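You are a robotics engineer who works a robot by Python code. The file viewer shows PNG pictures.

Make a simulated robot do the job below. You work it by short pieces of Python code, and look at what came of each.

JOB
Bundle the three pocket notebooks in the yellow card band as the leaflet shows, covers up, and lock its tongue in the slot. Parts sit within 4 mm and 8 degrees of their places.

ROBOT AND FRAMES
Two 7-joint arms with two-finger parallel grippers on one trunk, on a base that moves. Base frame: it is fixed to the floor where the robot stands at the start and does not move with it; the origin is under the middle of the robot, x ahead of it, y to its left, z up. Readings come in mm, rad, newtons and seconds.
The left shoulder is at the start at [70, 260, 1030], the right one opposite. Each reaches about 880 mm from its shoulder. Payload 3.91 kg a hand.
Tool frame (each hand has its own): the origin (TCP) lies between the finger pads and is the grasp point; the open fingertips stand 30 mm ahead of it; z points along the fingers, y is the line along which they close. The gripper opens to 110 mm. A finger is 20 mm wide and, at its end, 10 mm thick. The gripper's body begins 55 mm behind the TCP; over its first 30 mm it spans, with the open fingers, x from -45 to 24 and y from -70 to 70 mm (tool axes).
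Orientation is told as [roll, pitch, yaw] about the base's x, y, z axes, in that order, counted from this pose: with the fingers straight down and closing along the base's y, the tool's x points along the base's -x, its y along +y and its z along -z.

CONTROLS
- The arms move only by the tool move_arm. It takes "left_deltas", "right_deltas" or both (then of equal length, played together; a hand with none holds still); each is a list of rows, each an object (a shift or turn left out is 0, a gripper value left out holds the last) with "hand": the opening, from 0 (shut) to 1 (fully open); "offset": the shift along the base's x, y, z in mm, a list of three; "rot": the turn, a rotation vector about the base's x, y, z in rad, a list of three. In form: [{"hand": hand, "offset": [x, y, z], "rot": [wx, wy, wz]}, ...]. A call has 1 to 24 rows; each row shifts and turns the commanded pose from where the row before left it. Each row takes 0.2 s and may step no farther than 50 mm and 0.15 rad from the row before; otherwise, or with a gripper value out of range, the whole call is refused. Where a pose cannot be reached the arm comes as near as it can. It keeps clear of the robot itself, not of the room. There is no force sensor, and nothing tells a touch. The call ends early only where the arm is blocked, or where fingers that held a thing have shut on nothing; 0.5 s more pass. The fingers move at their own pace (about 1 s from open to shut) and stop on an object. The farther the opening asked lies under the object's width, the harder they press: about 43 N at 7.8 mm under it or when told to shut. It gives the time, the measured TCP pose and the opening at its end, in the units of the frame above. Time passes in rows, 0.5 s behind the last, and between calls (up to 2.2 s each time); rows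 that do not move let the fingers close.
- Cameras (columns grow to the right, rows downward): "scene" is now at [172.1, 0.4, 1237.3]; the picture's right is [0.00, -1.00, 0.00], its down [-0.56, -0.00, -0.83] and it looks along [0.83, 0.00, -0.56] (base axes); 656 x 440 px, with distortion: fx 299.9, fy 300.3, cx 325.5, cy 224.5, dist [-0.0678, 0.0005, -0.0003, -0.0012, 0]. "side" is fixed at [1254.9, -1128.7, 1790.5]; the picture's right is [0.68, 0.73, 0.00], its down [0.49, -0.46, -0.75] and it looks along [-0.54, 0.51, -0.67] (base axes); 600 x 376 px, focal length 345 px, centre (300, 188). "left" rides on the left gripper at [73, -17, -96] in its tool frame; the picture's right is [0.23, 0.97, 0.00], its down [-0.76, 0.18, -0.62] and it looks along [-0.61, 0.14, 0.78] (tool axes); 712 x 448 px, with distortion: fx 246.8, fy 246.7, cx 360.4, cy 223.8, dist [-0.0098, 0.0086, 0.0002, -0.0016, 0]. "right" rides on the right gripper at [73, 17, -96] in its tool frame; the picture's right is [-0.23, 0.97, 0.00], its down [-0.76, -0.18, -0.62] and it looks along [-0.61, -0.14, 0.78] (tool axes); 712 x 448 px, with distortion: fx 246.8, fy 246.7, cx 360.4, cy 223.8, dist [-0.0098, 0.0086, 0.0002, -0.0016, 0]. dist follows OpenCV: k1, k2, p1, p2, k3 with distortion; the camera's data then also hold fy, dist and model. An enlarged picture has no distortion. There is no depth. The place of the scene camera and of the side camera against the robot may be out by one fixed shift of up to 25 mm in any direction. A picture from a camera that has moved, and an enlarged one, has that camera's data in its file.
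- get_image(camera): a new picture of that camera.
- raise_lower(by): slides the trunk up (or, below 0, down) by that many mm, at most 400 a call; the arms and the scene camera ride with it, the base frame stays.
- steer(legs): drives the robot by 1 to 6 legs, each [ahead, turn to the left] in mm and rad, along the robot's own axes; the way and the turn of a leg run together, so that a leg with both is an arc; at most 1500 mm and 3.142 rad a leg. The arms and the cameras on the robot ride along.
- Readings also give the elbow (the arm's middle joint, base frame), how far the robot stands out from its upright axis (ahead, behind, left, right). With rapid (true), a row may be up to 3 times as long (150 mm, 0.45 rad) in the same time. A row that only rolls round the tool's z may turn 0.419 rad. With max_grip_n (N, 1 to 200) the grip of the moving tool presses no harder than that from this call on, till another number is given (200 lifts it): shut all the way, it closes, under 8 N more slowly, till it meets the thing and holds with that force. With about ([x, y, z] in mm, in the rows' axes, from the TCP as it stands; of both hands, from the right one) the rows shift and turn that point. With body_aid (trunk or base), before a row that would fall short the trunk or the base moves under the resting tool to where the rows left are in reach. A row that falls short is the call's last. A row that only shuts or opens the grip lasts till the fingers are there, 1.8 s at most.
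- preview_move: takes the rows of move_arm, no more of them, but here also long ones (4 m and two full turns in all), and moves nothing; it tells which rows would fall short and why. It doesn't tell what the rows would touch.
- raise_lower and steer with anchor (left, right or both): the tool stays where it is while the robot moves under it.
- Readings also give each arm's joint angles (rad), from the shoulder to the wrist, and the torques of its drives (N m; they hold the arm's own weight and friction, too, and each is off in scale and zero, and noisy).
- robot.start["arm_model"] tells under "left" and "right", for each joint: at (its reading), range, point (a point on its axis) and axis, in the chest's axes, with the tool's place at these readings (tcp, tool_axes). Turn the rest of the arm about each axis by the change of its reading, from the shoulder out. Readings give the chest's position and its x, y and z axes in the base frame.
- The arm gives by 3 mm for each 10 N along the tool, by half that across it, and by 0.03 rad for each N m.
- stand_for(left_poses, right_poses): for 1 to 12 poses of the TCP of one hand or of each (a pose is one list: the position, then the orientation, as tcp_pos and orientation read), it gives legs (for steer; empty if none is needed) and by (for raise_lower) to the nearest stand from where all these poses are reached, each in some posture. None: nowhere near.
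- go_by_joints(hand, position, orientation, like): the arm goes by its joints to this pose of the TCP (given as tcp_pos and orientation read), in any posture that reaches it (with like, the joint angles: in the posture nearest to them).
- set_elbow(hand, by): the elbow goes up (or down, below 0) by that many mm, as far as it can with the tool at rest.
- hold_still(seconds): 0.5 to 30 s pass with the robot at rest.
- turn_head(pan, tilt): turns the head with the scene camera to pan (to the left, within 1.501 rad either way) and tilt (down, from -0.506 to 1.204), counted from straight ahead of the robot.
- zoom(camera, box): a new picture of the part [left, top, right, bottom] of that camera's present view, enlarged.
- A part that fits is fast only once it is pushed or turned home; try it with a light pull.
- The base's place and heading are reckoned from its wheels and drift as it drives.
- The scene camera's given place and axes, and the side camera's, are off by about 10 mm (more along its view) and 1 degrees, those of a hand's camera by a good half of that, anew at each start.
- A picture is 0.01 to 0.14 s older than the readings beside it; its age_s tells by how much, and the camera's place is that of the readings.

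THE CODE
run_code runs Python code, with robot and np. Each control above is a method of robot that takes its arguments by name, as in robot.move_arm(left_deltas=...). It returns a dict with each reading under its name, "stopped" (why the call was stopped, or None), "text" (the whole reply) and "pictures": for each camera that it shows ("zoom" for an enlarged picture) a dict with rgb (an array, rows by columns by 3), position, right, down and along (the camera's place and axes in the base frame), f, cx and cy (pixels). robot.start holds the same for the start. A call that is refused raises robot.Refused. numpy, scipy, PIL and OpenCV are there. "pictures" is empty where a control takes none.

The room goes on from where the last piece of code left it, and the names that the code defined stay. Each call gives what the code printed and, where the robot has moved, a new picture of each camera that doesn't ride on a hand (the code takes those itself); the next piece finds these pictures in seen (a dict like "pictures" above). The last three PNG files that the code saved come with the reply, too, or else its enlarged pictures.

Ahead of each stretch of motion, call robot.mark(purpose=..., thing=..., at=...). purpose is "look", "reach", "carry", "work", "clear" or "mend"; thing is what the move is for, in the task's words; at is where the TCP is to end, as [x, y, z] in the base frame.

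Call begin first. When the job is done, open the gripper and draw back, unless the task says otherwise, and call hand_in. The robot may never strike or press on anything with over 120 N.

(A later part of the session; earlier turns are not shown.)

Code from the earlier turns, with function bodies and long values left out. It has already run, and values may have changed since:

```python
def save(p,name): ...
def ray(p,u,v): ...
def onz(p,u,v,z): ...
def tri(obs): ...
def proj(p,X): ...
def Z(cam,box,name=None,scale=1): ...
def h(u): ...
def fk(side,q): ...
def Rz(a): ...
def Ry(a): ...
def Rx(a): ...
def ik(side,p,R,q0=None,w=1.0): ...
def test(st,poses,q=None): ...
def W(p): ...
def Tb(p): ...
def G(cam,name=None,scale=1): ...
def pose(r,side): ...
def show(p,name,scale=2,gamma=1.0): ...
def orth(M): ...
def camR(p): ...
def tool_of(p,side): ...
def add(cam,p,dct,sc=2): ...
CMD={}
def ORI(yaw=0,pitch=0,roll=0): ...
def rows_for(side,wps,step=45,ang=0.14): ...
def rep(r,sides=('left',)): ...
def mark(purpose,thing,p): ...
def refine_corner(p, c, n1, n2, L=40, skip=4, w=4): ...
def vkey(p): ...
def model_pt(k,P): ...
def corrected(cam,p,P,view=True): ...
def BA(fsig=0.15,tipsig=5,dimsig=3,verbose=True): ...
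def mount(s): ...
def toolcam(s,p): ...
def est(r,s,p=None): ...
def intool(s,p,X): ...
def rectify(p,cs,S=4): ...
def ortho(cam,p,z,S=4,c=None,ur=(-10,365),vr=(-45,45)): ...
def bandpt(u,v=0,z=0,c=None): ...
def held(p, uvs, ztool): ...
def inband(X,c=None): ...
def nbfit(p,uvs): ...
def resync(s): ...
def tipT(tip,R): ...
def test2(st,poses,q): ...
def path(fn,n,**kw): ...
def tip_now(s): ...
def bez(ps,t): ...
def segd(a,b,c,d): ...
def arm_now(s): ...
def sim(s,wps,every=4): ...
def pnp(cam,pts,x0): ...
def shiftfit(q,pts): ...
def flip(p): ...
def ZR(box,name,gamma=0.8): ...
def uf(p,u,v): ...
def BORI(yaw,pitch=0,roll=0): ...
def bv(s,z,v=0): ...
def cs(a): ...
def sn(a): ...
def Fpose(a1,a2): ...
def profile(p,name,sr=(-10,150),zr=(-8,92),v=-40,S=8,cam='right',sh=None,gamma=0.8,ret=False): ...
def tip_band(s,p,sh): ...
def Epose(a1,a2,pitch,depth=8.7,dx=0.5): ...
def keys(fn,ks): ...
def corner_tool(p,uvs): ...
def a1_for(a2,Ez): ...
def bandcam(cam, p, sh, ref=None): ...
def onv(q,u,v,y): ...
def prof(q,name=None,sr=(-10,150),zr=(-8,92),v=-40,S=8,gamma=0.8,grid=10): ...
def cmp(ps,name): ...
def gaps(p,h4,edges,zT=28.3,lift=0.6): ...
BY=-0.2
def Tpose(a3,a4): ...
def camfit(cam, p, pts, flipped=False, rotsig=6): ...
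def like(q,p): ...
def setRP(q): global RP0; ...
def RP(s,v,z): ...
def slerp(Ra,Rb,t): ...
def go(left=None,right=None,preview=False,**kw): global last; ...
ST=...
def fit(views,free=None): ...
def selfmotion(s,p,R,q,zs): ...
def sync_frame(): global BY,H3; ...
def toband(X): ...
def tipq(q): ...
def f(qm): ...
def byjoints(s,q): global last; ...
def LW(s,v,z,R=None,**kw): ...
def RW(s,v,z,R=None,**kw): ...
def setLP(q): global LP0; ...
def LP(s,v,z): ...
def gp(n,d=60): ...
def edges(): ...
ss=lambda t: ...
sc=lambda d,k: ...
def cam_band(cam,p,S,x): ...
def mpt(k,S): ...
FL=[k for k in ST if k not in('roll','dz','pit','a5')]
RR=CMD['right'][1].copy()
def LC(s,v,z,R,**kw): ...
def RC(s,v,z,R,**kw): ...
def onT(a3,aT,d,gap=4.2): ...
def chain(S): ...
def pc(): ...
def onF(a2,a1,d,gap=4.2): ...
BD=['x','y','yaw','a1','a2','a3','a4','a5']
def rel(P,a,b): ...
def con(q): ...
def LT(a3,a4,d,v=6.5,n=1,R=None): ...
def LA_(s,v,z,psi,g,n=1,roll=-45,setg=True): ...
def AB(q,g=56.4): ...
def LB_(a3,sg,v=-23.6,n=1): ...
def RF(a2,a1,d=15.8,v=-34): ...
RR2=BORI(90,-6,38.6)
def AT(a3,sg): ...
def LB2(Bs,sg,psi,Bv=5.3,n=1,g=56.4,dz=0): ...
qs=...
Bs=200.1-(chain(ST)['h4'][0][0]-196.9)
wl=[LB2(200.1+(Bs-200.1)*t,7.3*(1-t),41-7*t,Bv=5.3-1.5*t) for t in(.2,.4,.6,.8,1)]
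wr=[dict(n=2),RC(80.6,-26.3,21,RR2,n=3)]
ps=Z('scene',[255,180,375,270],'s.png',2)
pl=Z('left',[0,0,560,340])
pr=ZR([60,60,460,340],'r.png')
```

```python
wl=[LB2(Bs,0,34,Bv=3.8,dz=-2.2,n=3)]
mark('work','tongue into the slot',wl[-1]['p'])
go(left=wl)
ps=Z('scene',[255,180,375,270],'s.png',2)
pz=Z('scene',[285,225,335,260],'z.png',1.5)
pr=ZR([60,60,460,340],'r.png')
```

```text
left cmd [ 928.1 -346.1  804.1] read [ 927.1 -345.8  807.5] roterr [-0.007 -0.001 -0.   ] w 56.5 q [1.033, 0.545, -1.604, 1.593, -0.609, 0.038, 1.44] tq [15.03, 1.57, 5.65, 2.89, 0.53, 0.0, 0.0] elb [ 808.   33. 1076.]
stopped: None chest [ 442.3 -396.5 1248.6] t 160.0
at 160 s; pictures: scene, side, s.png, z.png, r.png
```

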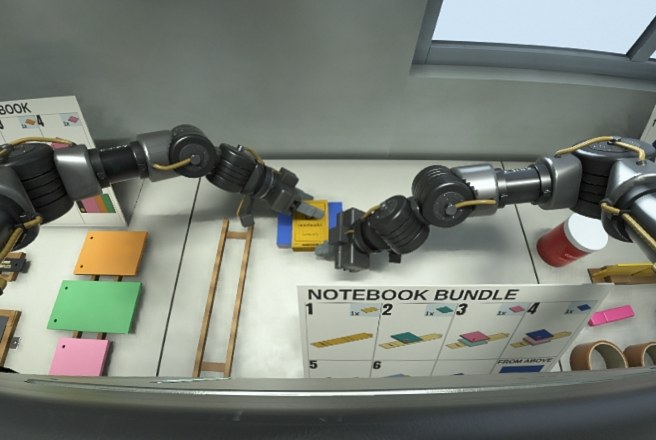

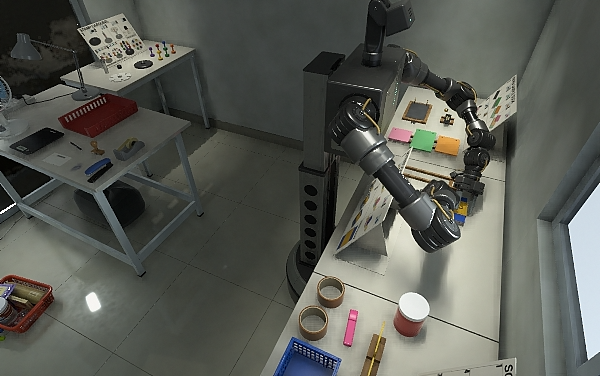

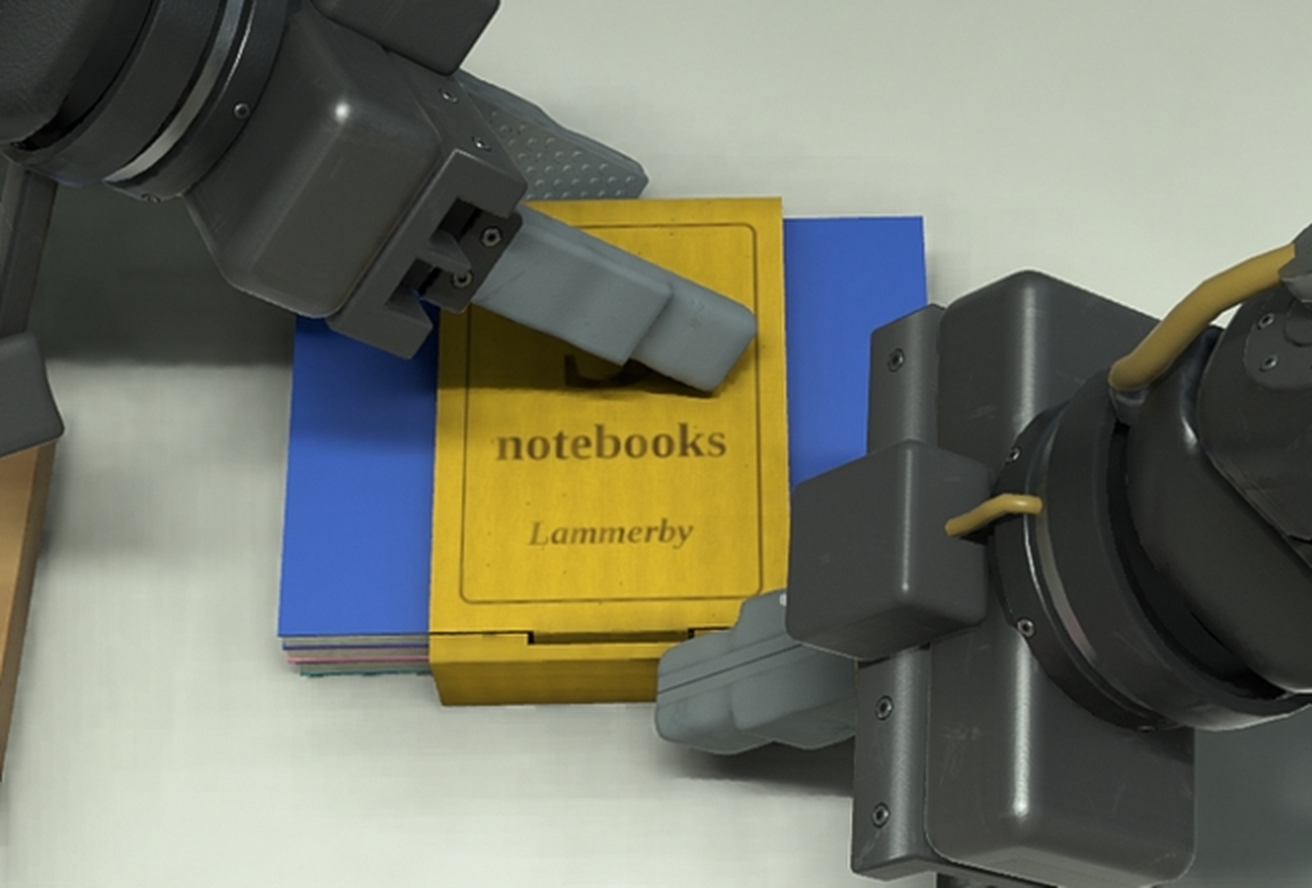

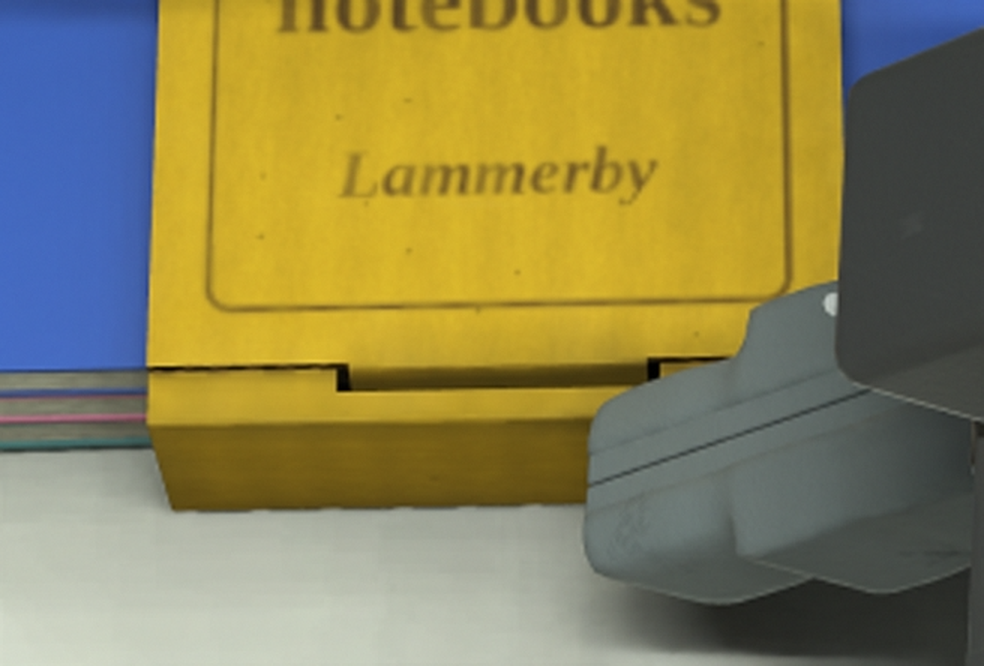

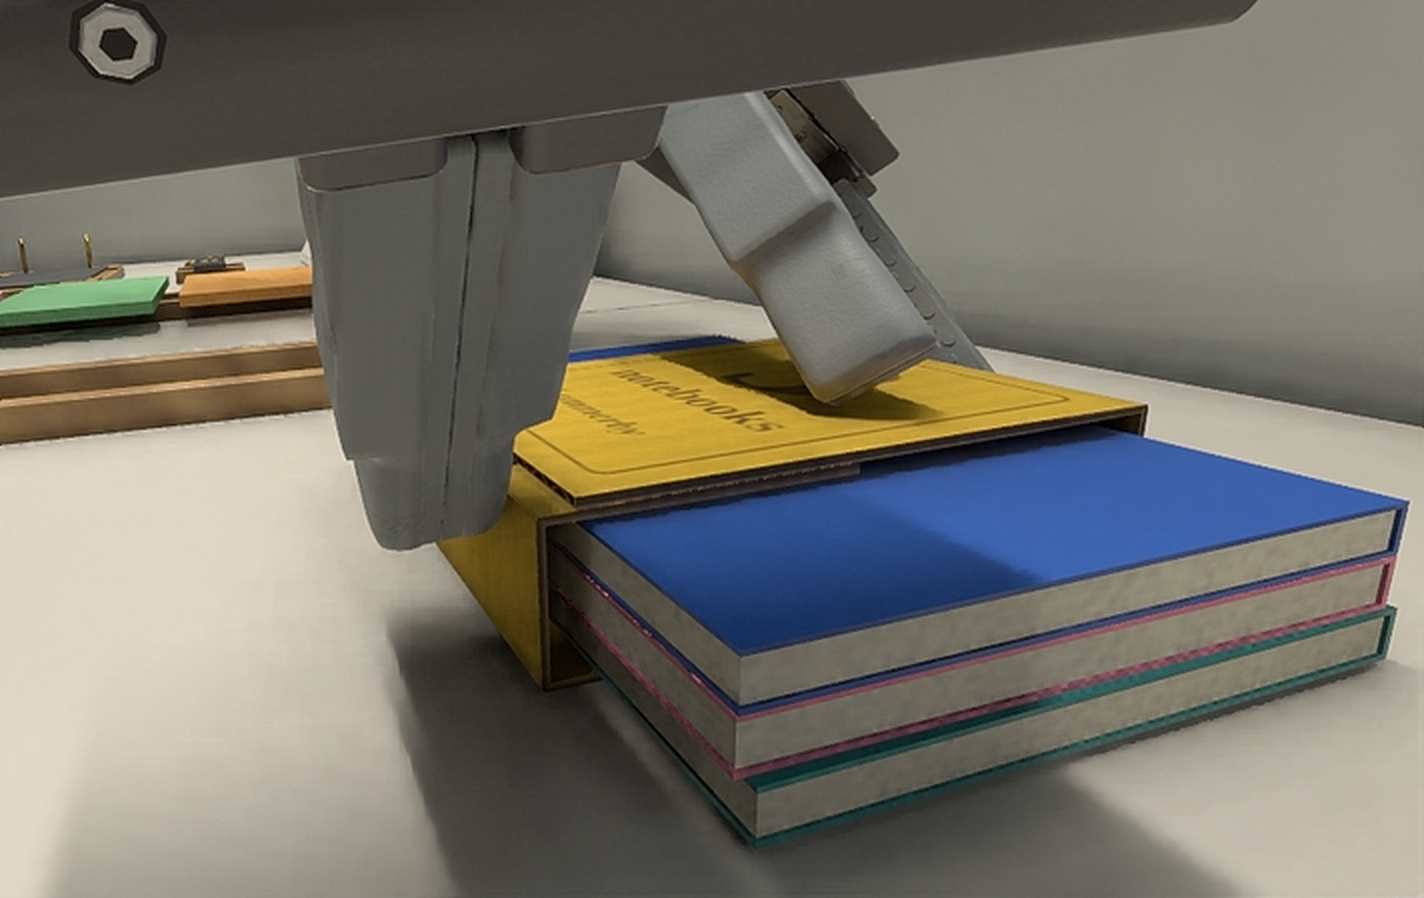

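```python
wl=[LB2(Bs+0.8,0,34,Bv=3.8,dz=0.5,n=1),LB2(Bs+2.5,0,34,Bv=3.8,dz=3,n=2)]
mark('clear','card band',wl[-1]['p'])
go(left=wl)
ps=Z('scene',[255,180,375,270],'s.png',2)
pz=Z('scene',[285,225,335,260],'z.png',1.5)
pr=ZR([60,60,460,340],'r.png')
```

```text
left cmd [ 930.6 -346.1  809.3] read [ 931.4 -345.9  810.4] roterr [-0.003 -0.002 -0.001] w 56.5 q [1.044, 0.545, -1.6, 1.595, -0.62, 0.037, 1.447] tq [17.56, 1.86, 6.45, 3.42, 1.22, 0.34, 0.04] elb [ 811.   29. 1078.]
stopped: None chest [ 442.6 -396.6 1248.5] t 160.9
at 161 s; pictures: scene, side, s.png, z.png, r.png
```

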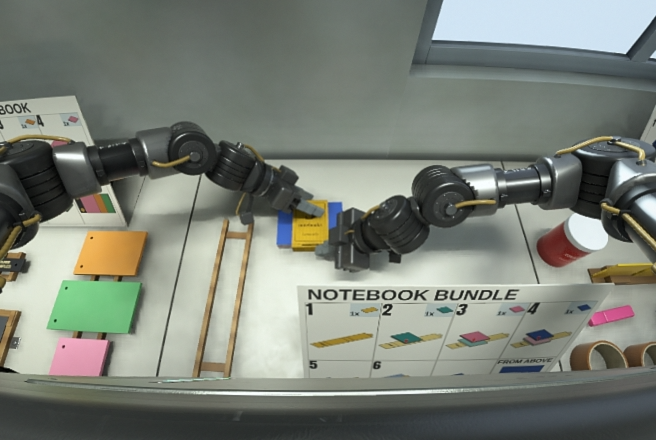

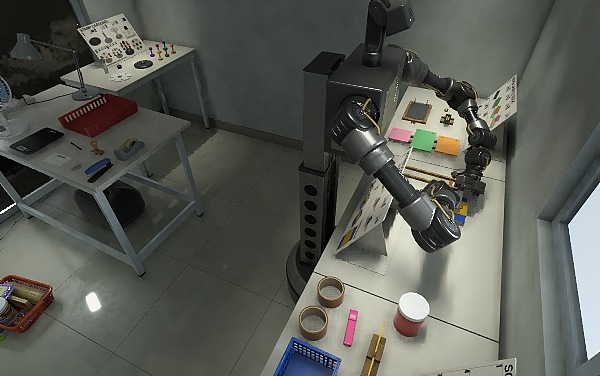

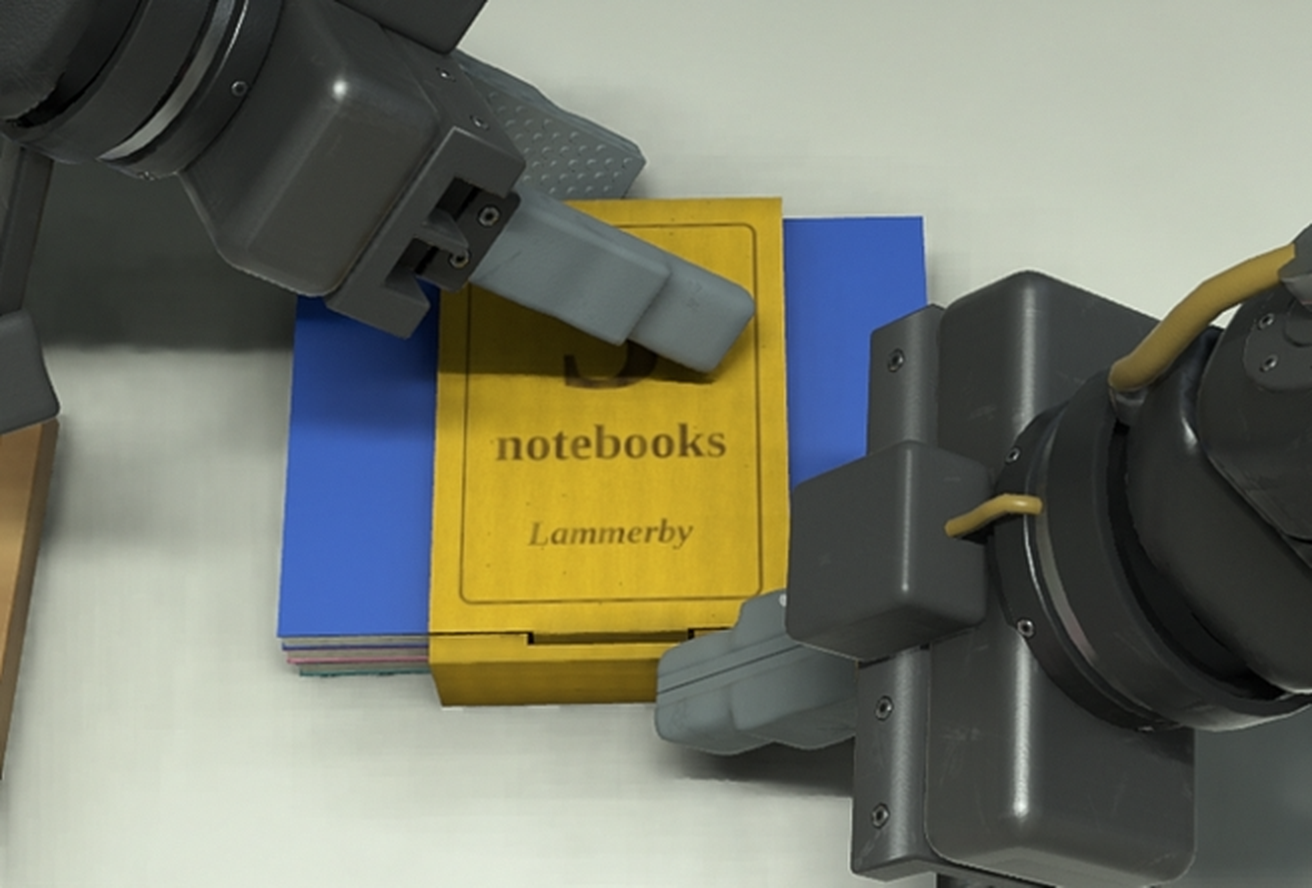

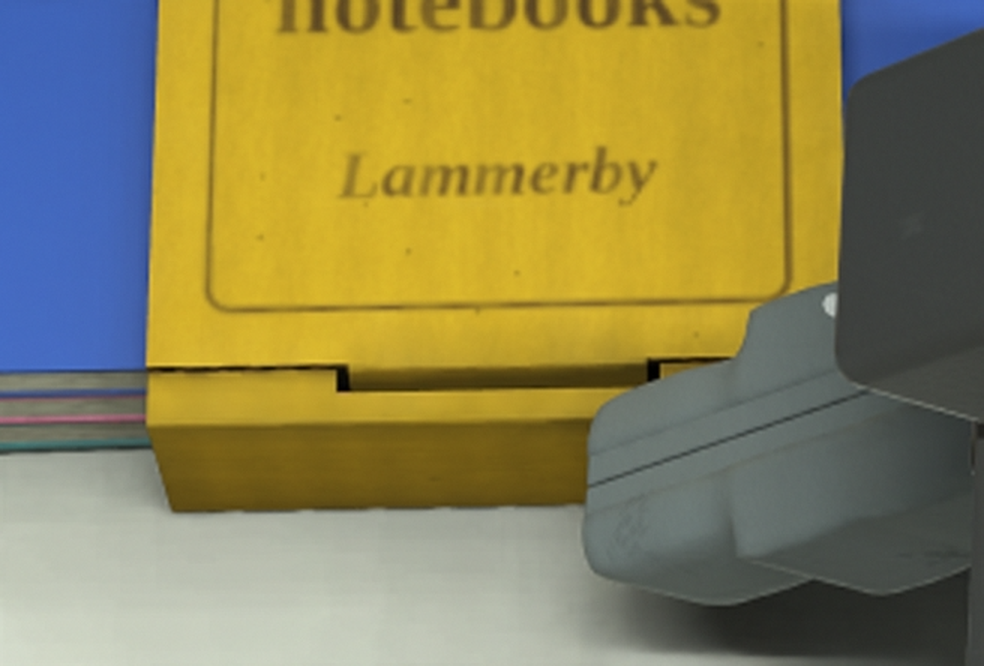

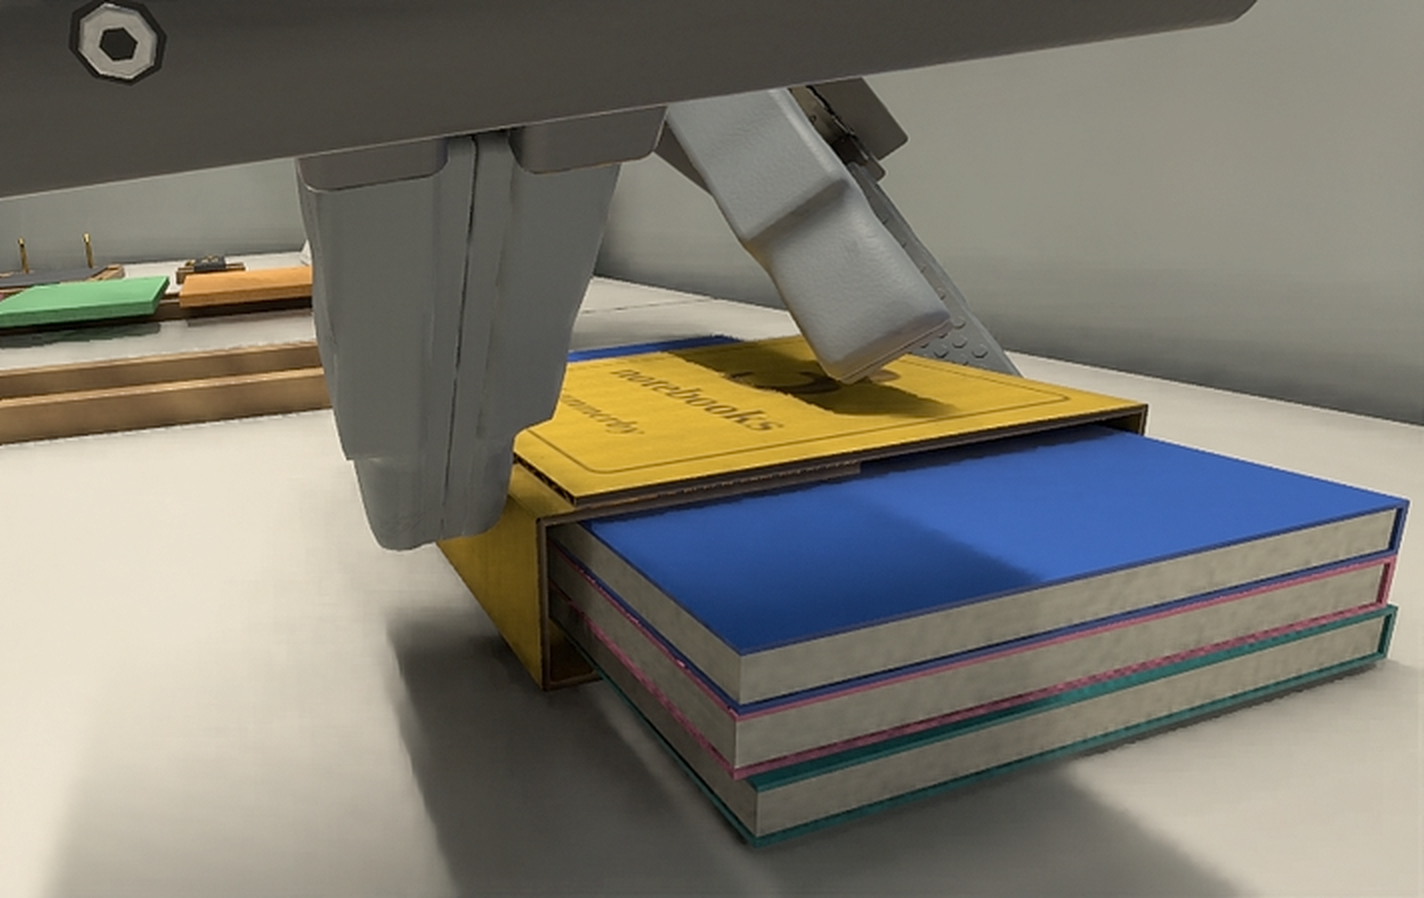

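```python
Rl=CMD['left'][1].copy(); tl=tip_now('left'); tr=tip_now('right'); Rf=BORI(270,0,-35)
wl=path(lambda t:(bez([tl,tl+bv(8,45,10),LP(180,50,105),LP(160,105,115)],t),slerp(Rl,Rf,max(0,(t-.2)/.8))),9)
wr=[dict(p=tipT(tr+bv(-4,0,0),RR2),R=RR2,n=1),dict(p=tipT(tr+bv(-9,7,-5),RR2),R=RR2,n=1)]+path(lambda t:(bez([tr+bv(-9,7,-5),tr+bv(-10,45,-25),RP(90,-75,105),RP(150,-105,115)],t),slerp(RR2,RR,t)),7)
wl[3]['g']=110; wr[5]['g']=110
sim('left',wl,2); sim('right',wr,1)
mark('clear','notebook bundle',wr[-1]['p'])
go(left=wl,right=wr)
ps=Z('scene',[255,180,375,270],'s.png',2)
pl=Z('left',[170,0,550,240],'l.png',2)
pr=ZR([170,0,550,240],'r.png')
```

```text
1 err 0.0 [ 1.09  0.58 -1.59  1.66 -0.66  0.04  1.48] elb [ 812.   43. 1096.] w5 [ 931. -147. 1029.] w6 [ 933. -200.  973.] leaf 331 321 297
3 err 0.0 [ 1.17  0.63 -1.61  1.73 -0.72  0.04  1.38] elb [ 814.   59. 1122.] w5 [ 931. -135. 1062.] w6 [ 933. -185. 1003.] leaf 338 331 301
5 err 0.0 [ 1.24  0.7  -1.63  1.82 -0.77  0.04  1.26] elb [ 809.   80. 1146.] w5 [ 924. -116. 1090.] w6 [ 926. -164. 1029.] leaf 345 343 307
7 err 0.0 [ 1.29  0.78 -1.66  1.9  -0.81  0.04  1.12] elb [ 796.  103. 1166.] w5 [ 912.  -93. 1112.] w6 [ 914. -138. 1049.] leaf 350 356 316
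8 err 0.0 [ 1.31  0.82 -1.67  1.94 -0.82  0.03  1.05] elb [ 788.  116. 1174.] w5 [ 905.  -80. 1120.] w6 [ 907. -124. 1056.] leaf 351 363 321
0 err 0.0 [ 1.04  0.44 -1.79  1.97 -0.53 -0.53  1.09] elb [ 812. -792. 1062.] w5 [ 820. -566. 1001.] w6 [ 793. -508.  958.] leaf 106 142 132
1 err 0.0 [ 1.05  0.45 -1.79  2.01 -0.54 -0.55  1.11] elb [ 812. -797. 1065.] w5 [ 816. -570. 1008.] w6 [ 788. -513.  965.] leaf 108 140 124
2 err 0.0 [ 1.09  0.48 -1.78  2.05 -0.58 -0.52  1.16] elb [ 816. -806. 1080.] w5 [ 821. -578. 1026.] w6 [ 792. -522.  981.] leaf 118 145 122
3 err 0.0 [ 1.13  0.5  -1.77  2.08 -0.62 -0.47  1.19] elb [ 819. -816. 1095.] w5 [ 828. -588. 1044.] w6 [ 800. -533.  996.] leaf 129 153 126
4 err 0.0 [ 1.17  0.53 -1.76  2.09 -0.64 -0.41  1.22] elb [ 821. -827. 1110.] w5 [ 837. -598. 1060.] w6 [ 812. -545. 1011.] leaf 140 165 136
5 err 0.0 [ 1.21  0.57 -1.75  2.08 -0.67 -0.34  1.22] elb [ 821. -837. 1126.] w5 [ 849. -610. 1075.] w6 [ 828. -557. 1023.] leaf 150 179 151
6 err 0.0 [ 1.25  0.59 -1.73  2.05 -0.69 -0.26  1.22] elb [ 821. -847. 1139.] w5 [ 863. -622. 1088.] w6 [ 848. -569. 1034.] leaf 159 190 171
7 err 0.0 [ 1.28  0.62 -1.72  2.   -0.7  -0.16  1.2 ] elb [ 820. -854. 1151.] w5 [ 881. -634. 1099.] w6 [ 871. -582. 1042.] leaf 167 201 195
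8 err 0.0 [ 1.31  0.63 -1.71  1.93 -0.72 -0.06  1.16] elb [ 820. -858. 1161.] w5 [ 902. -645. 1107.] w6 [ 898. -595. 1048.] leaf 173 212 223
left cmd [ 906.8 -232.5  900.2] read [ 908.1 -232.   900.6] roterr [-0.005 -0.002  0.002] w 110.0 q [1.311, 0.824, -1.672, 1.939, -0.815, 0.031, 1.04] tq [16.67, 1.92, 7.1, 2.32, 1.01, 0.23, 0.04] elb [ 788.  117. 1176.]
right cmd [ 898.5 -476.4  899.6] read [ 898.7 -477.9  900.1] roterr [-0.003  0.001  0.004] w 110.0 q [1.307, 0.63, -1.707, 1.929, -0.728, -0.059, 1.155] tq [14.02, 0.19, 5.96, 1.32, 1.12, 0.09, -0.14] elb [ 821. -856. 1163.]
stopped: None chest [ 442.6 -396.4 1248.5] t 163.2
at 163 s; pictures: scene, side, s.png, l.png, r.png
```

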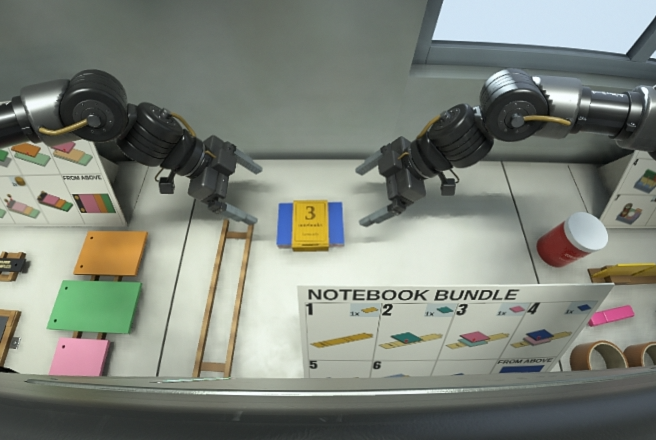

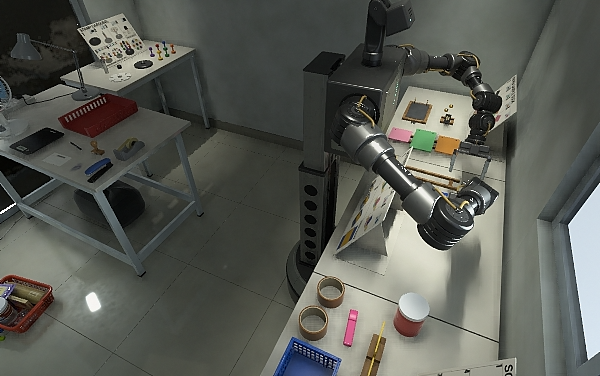

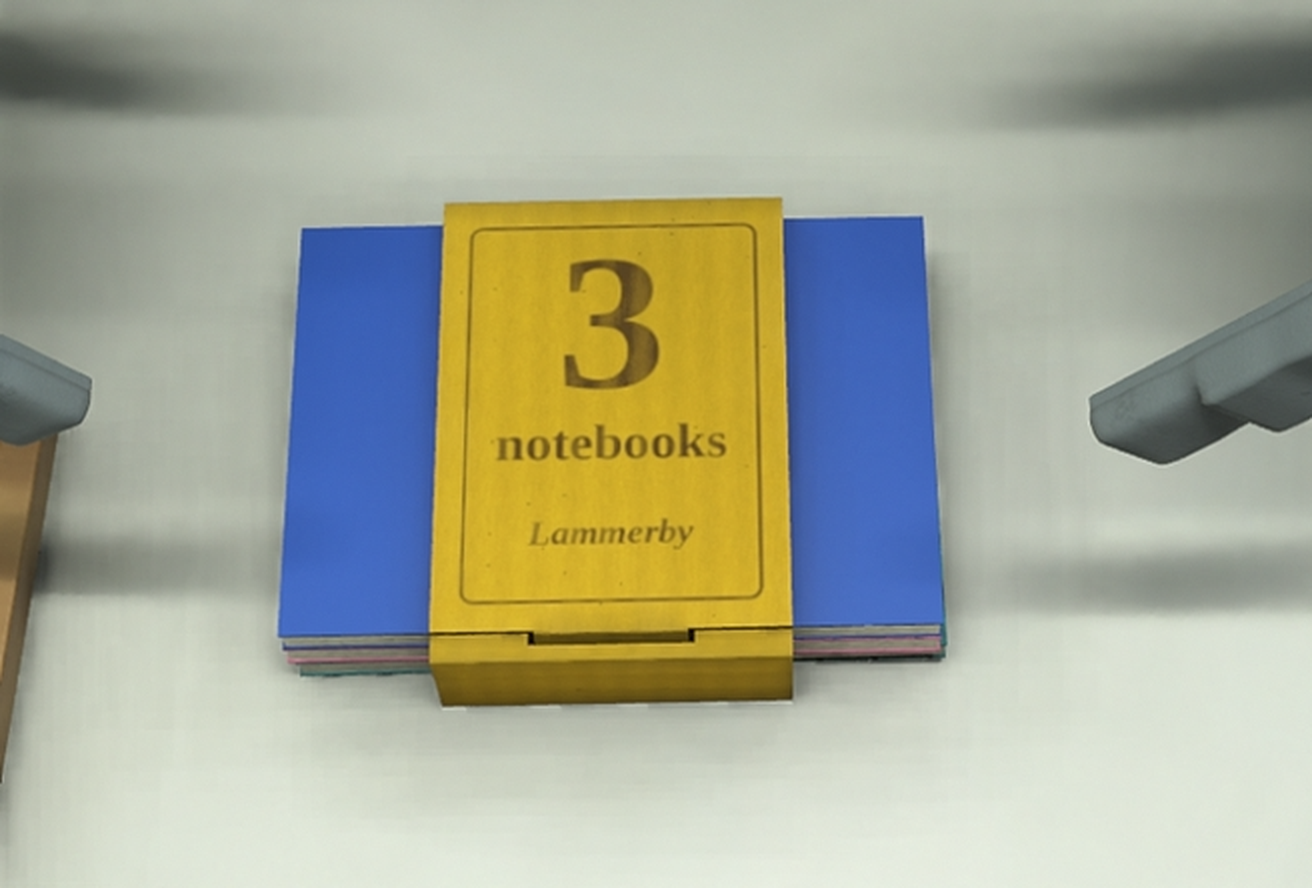

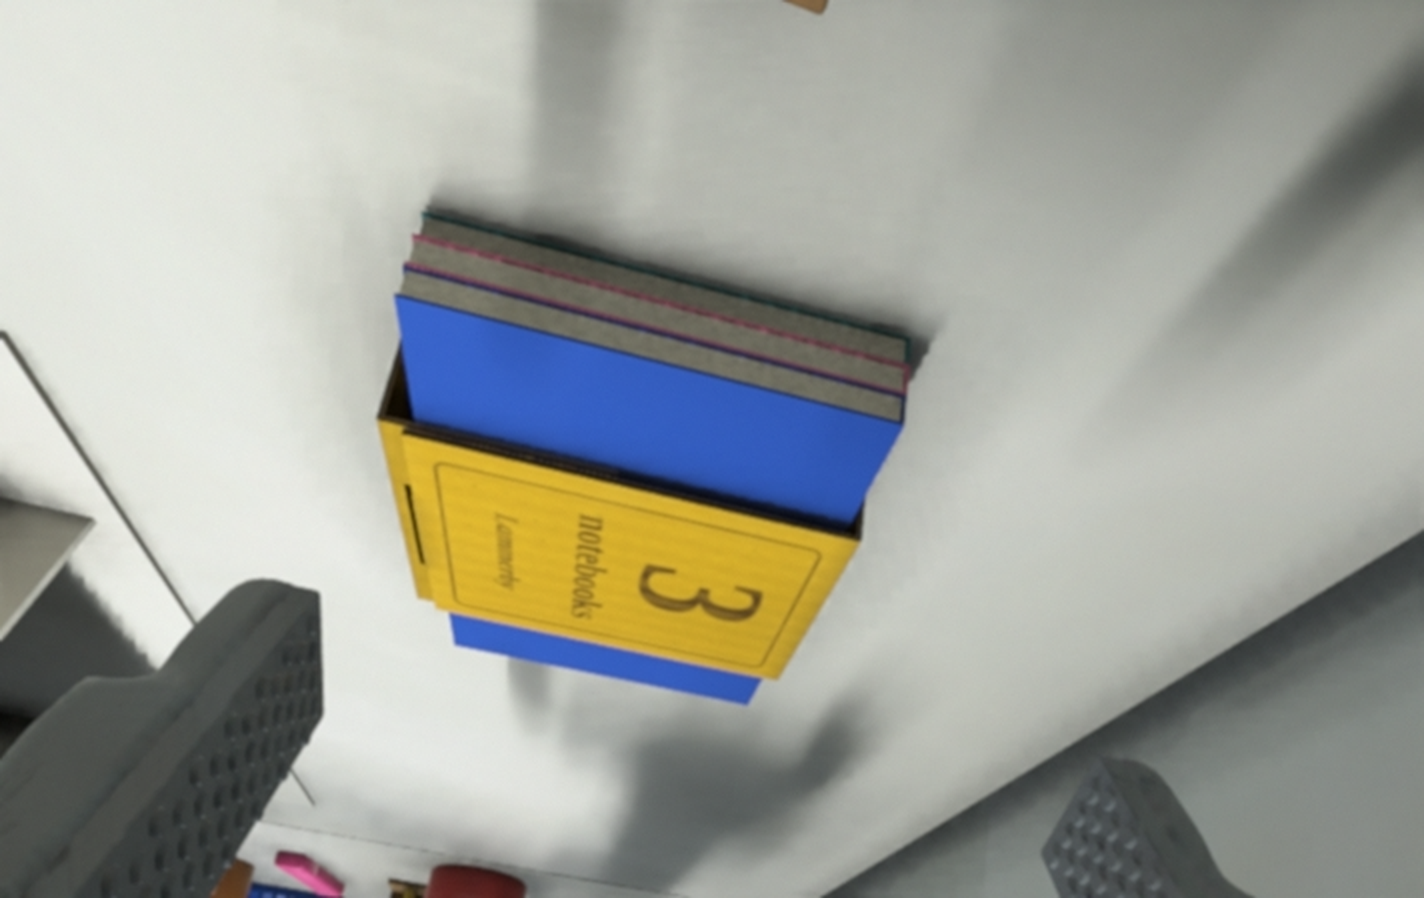

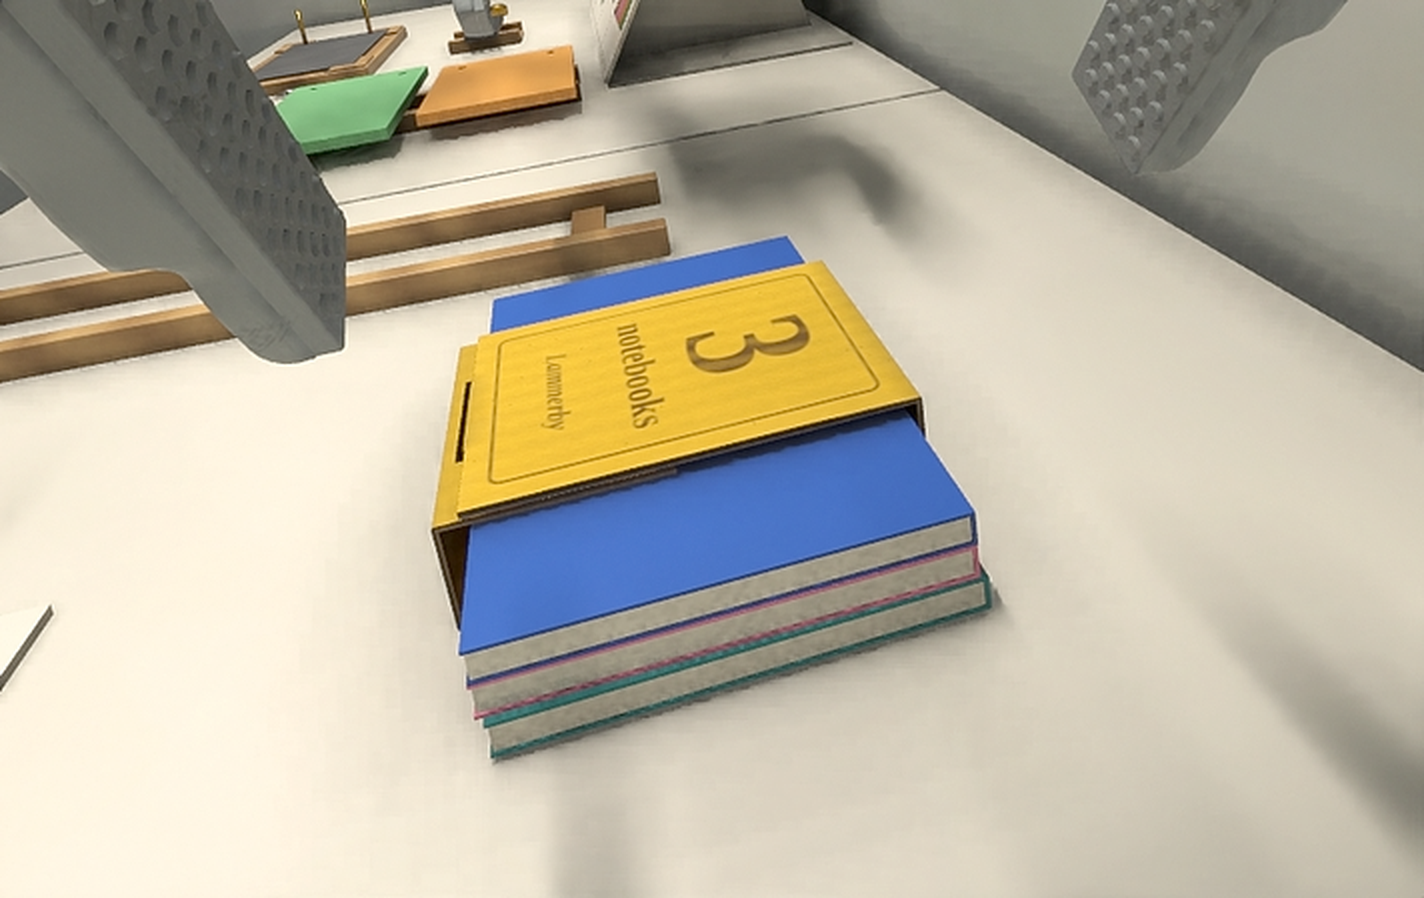

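```python
ST.update(a1=90,a2=90,a3=90,a4=90)
qs=fit([('scene',ps,False,{'h4:L:o':(444,204),'h4:R:o':(781,197),'h5:L:m':(429,635),'h5:R:m':(792,628),'h1:L:o':(429,662),'h1:R:o':(793,655),'h2:L:o':(442,707),'h2:R:o':(793,699),'b:FL:1':(302,229),'b:FR:1':(922,216),'b:NL:1':(277,636),'b:NR:1':(941,624),'t:NL:0':(301,677),'t:NR:0':(944,657),'p:NL:0':(287,664)}),
 ('left',pl,False,{'b:NL:1':(395,295),'b:FL:1':(904,423),'p:NL:1':(404,264),'p:FL:1':(906,393),'p:NL:0':(412,235),'p:FL:0':(909,367),'t:NL:0':(422,212),'t:FL:0':(909,339),'b:NR:1':(455,646),'b:FR:1':(748,704),'h1:L:o':(377,418),'h4:L:o':(861,540),'h4:R:o':(777,680),'h5:L:o':(402,435)}),
 ('right',pr,True,{'b:NR:1':(459,652),'b:FR:1':(975,510),'p:NR:1':(467,686),'p:FR:1':(978,545),'p:NR:0':(474,719),'p:FR:0':(980,576),'t:NR:1':(484,725),'t:FR:1':(989,576),'t:NR:0':(491,759),'t:FR:0':(991,607),'b:NL:1':(493,299),'b:FL:1':(786,236),'h1:R:o':(431,527),'h4:R:o':(921,396),'h4:L:o':(821,260),'h5:R:o':(456,513)})],free=FL)
pc(); edges()
Z('scene',[295,280,615,385],'leaf.png',2); Z('side',[330,70,530,376],'side.png',2)
```

```text
x=946.0(0.9) y=-352.8(1.0) yaw=0.3(0.2) a1=76.4(26.6) a2=88.8(0.7) a3=90.5(0.6) a4=89.7(0.6) ts=-0.1(0.3) tv=-0.8(0.2) ty=0.6(0.1) ps=-0.9(0.3) pv=0.4(0.2) py=-0.1(0.1) bs=-0.8(0.3) bv=0.5(0.2) by=-0.0(0.1)
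scene [0.5 0.1 1.1 1.3 0.9 0.9] tip  rms 0.3 []
left [-0.6  1.2  1.6  1.  -2.7 -0.1] tip [159.7 105.6 115.3] rms 0.5 []
right [ 0.6 -1.2  0.5  1.4 -0.  -0.5] tip [ 150.4 -105.9  115. ] rms 0.3 []
{'h2': [82.4, -0.9], 'h3': [196.7, -0.9], 'h1': [81.8, 26.3], 'F': [135.3, 40.5], 'so': [84.7, 27.1], 'si': [88.6, 28.1], 'h4': [196.4, 28.5], 'h5': [87.2, 28.0], 'G': [85.1, 8.8], 'Gm': [86.1, 18.1]}
t far edge at v=-40,+40: [np.float64(195.3), np.float64(194.5)] near edge at v=-17,17 [np.float64(90.1), np.float64(89.7)] v -0.8
p far edge at v=-40,+40: [np.float64(194.0), np.float64(194.2)] near edge at v=-17,17 [np.float64(89.1), np.float64(89.1)] v 0.4
b far edge at v=-40,+40: [np.float64(194.2), np.float64(194.2)] near edge at v=-17,17 [np.float64(89.2), np.float64(89.2)] v 0.5
at 163 s; pictures: leaf.png, side.png
```

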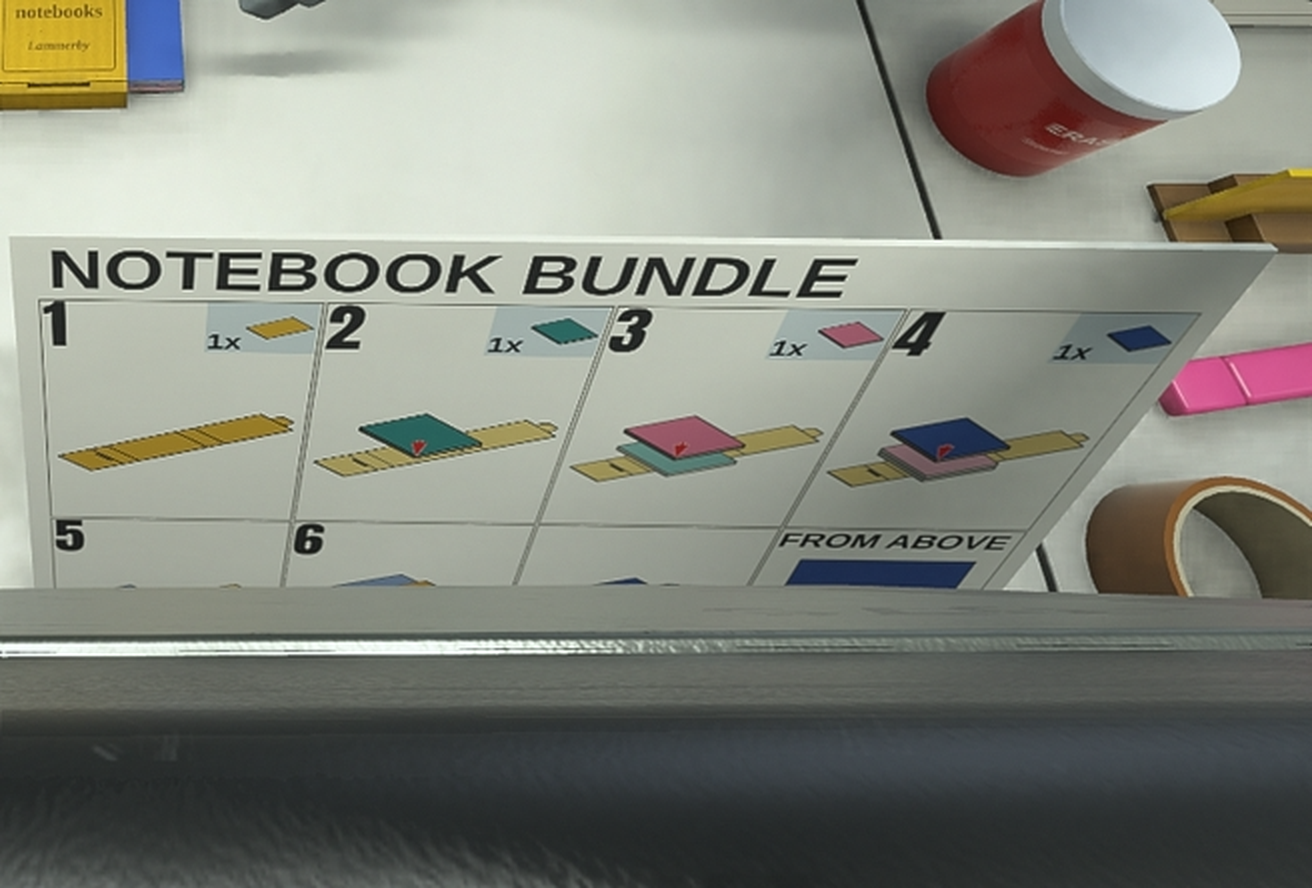

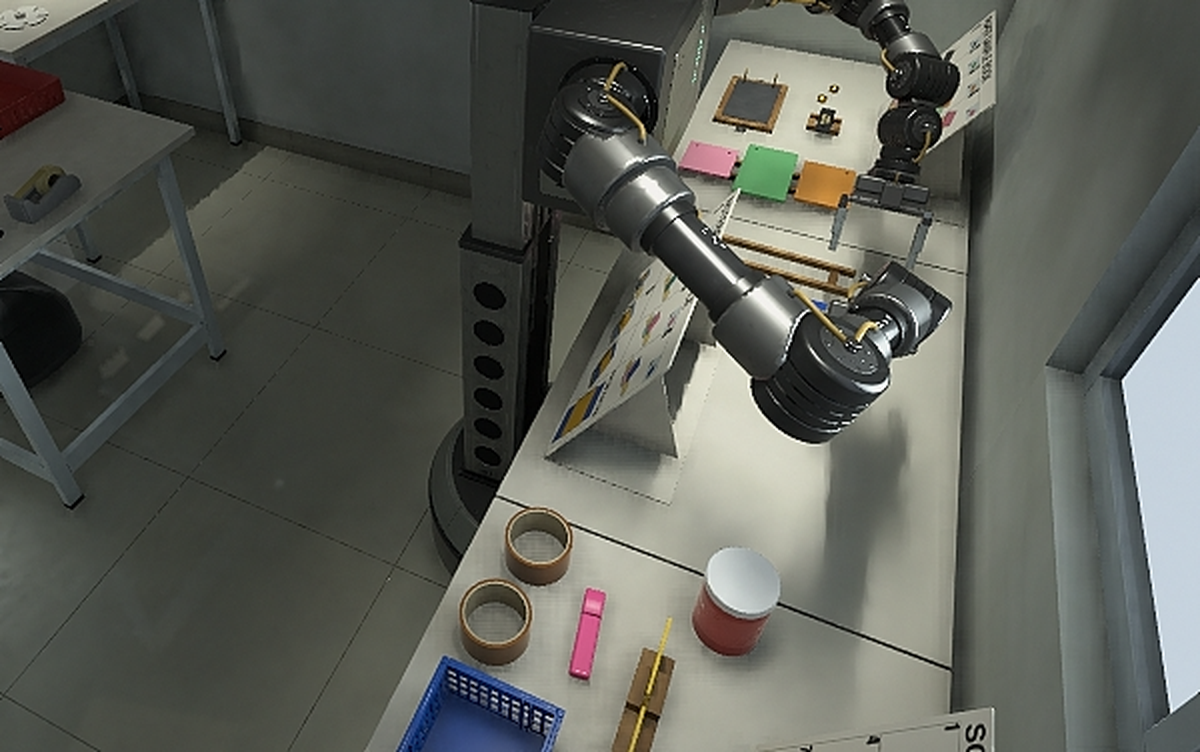

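Request:
hand_in()

```text
Handed in.
```

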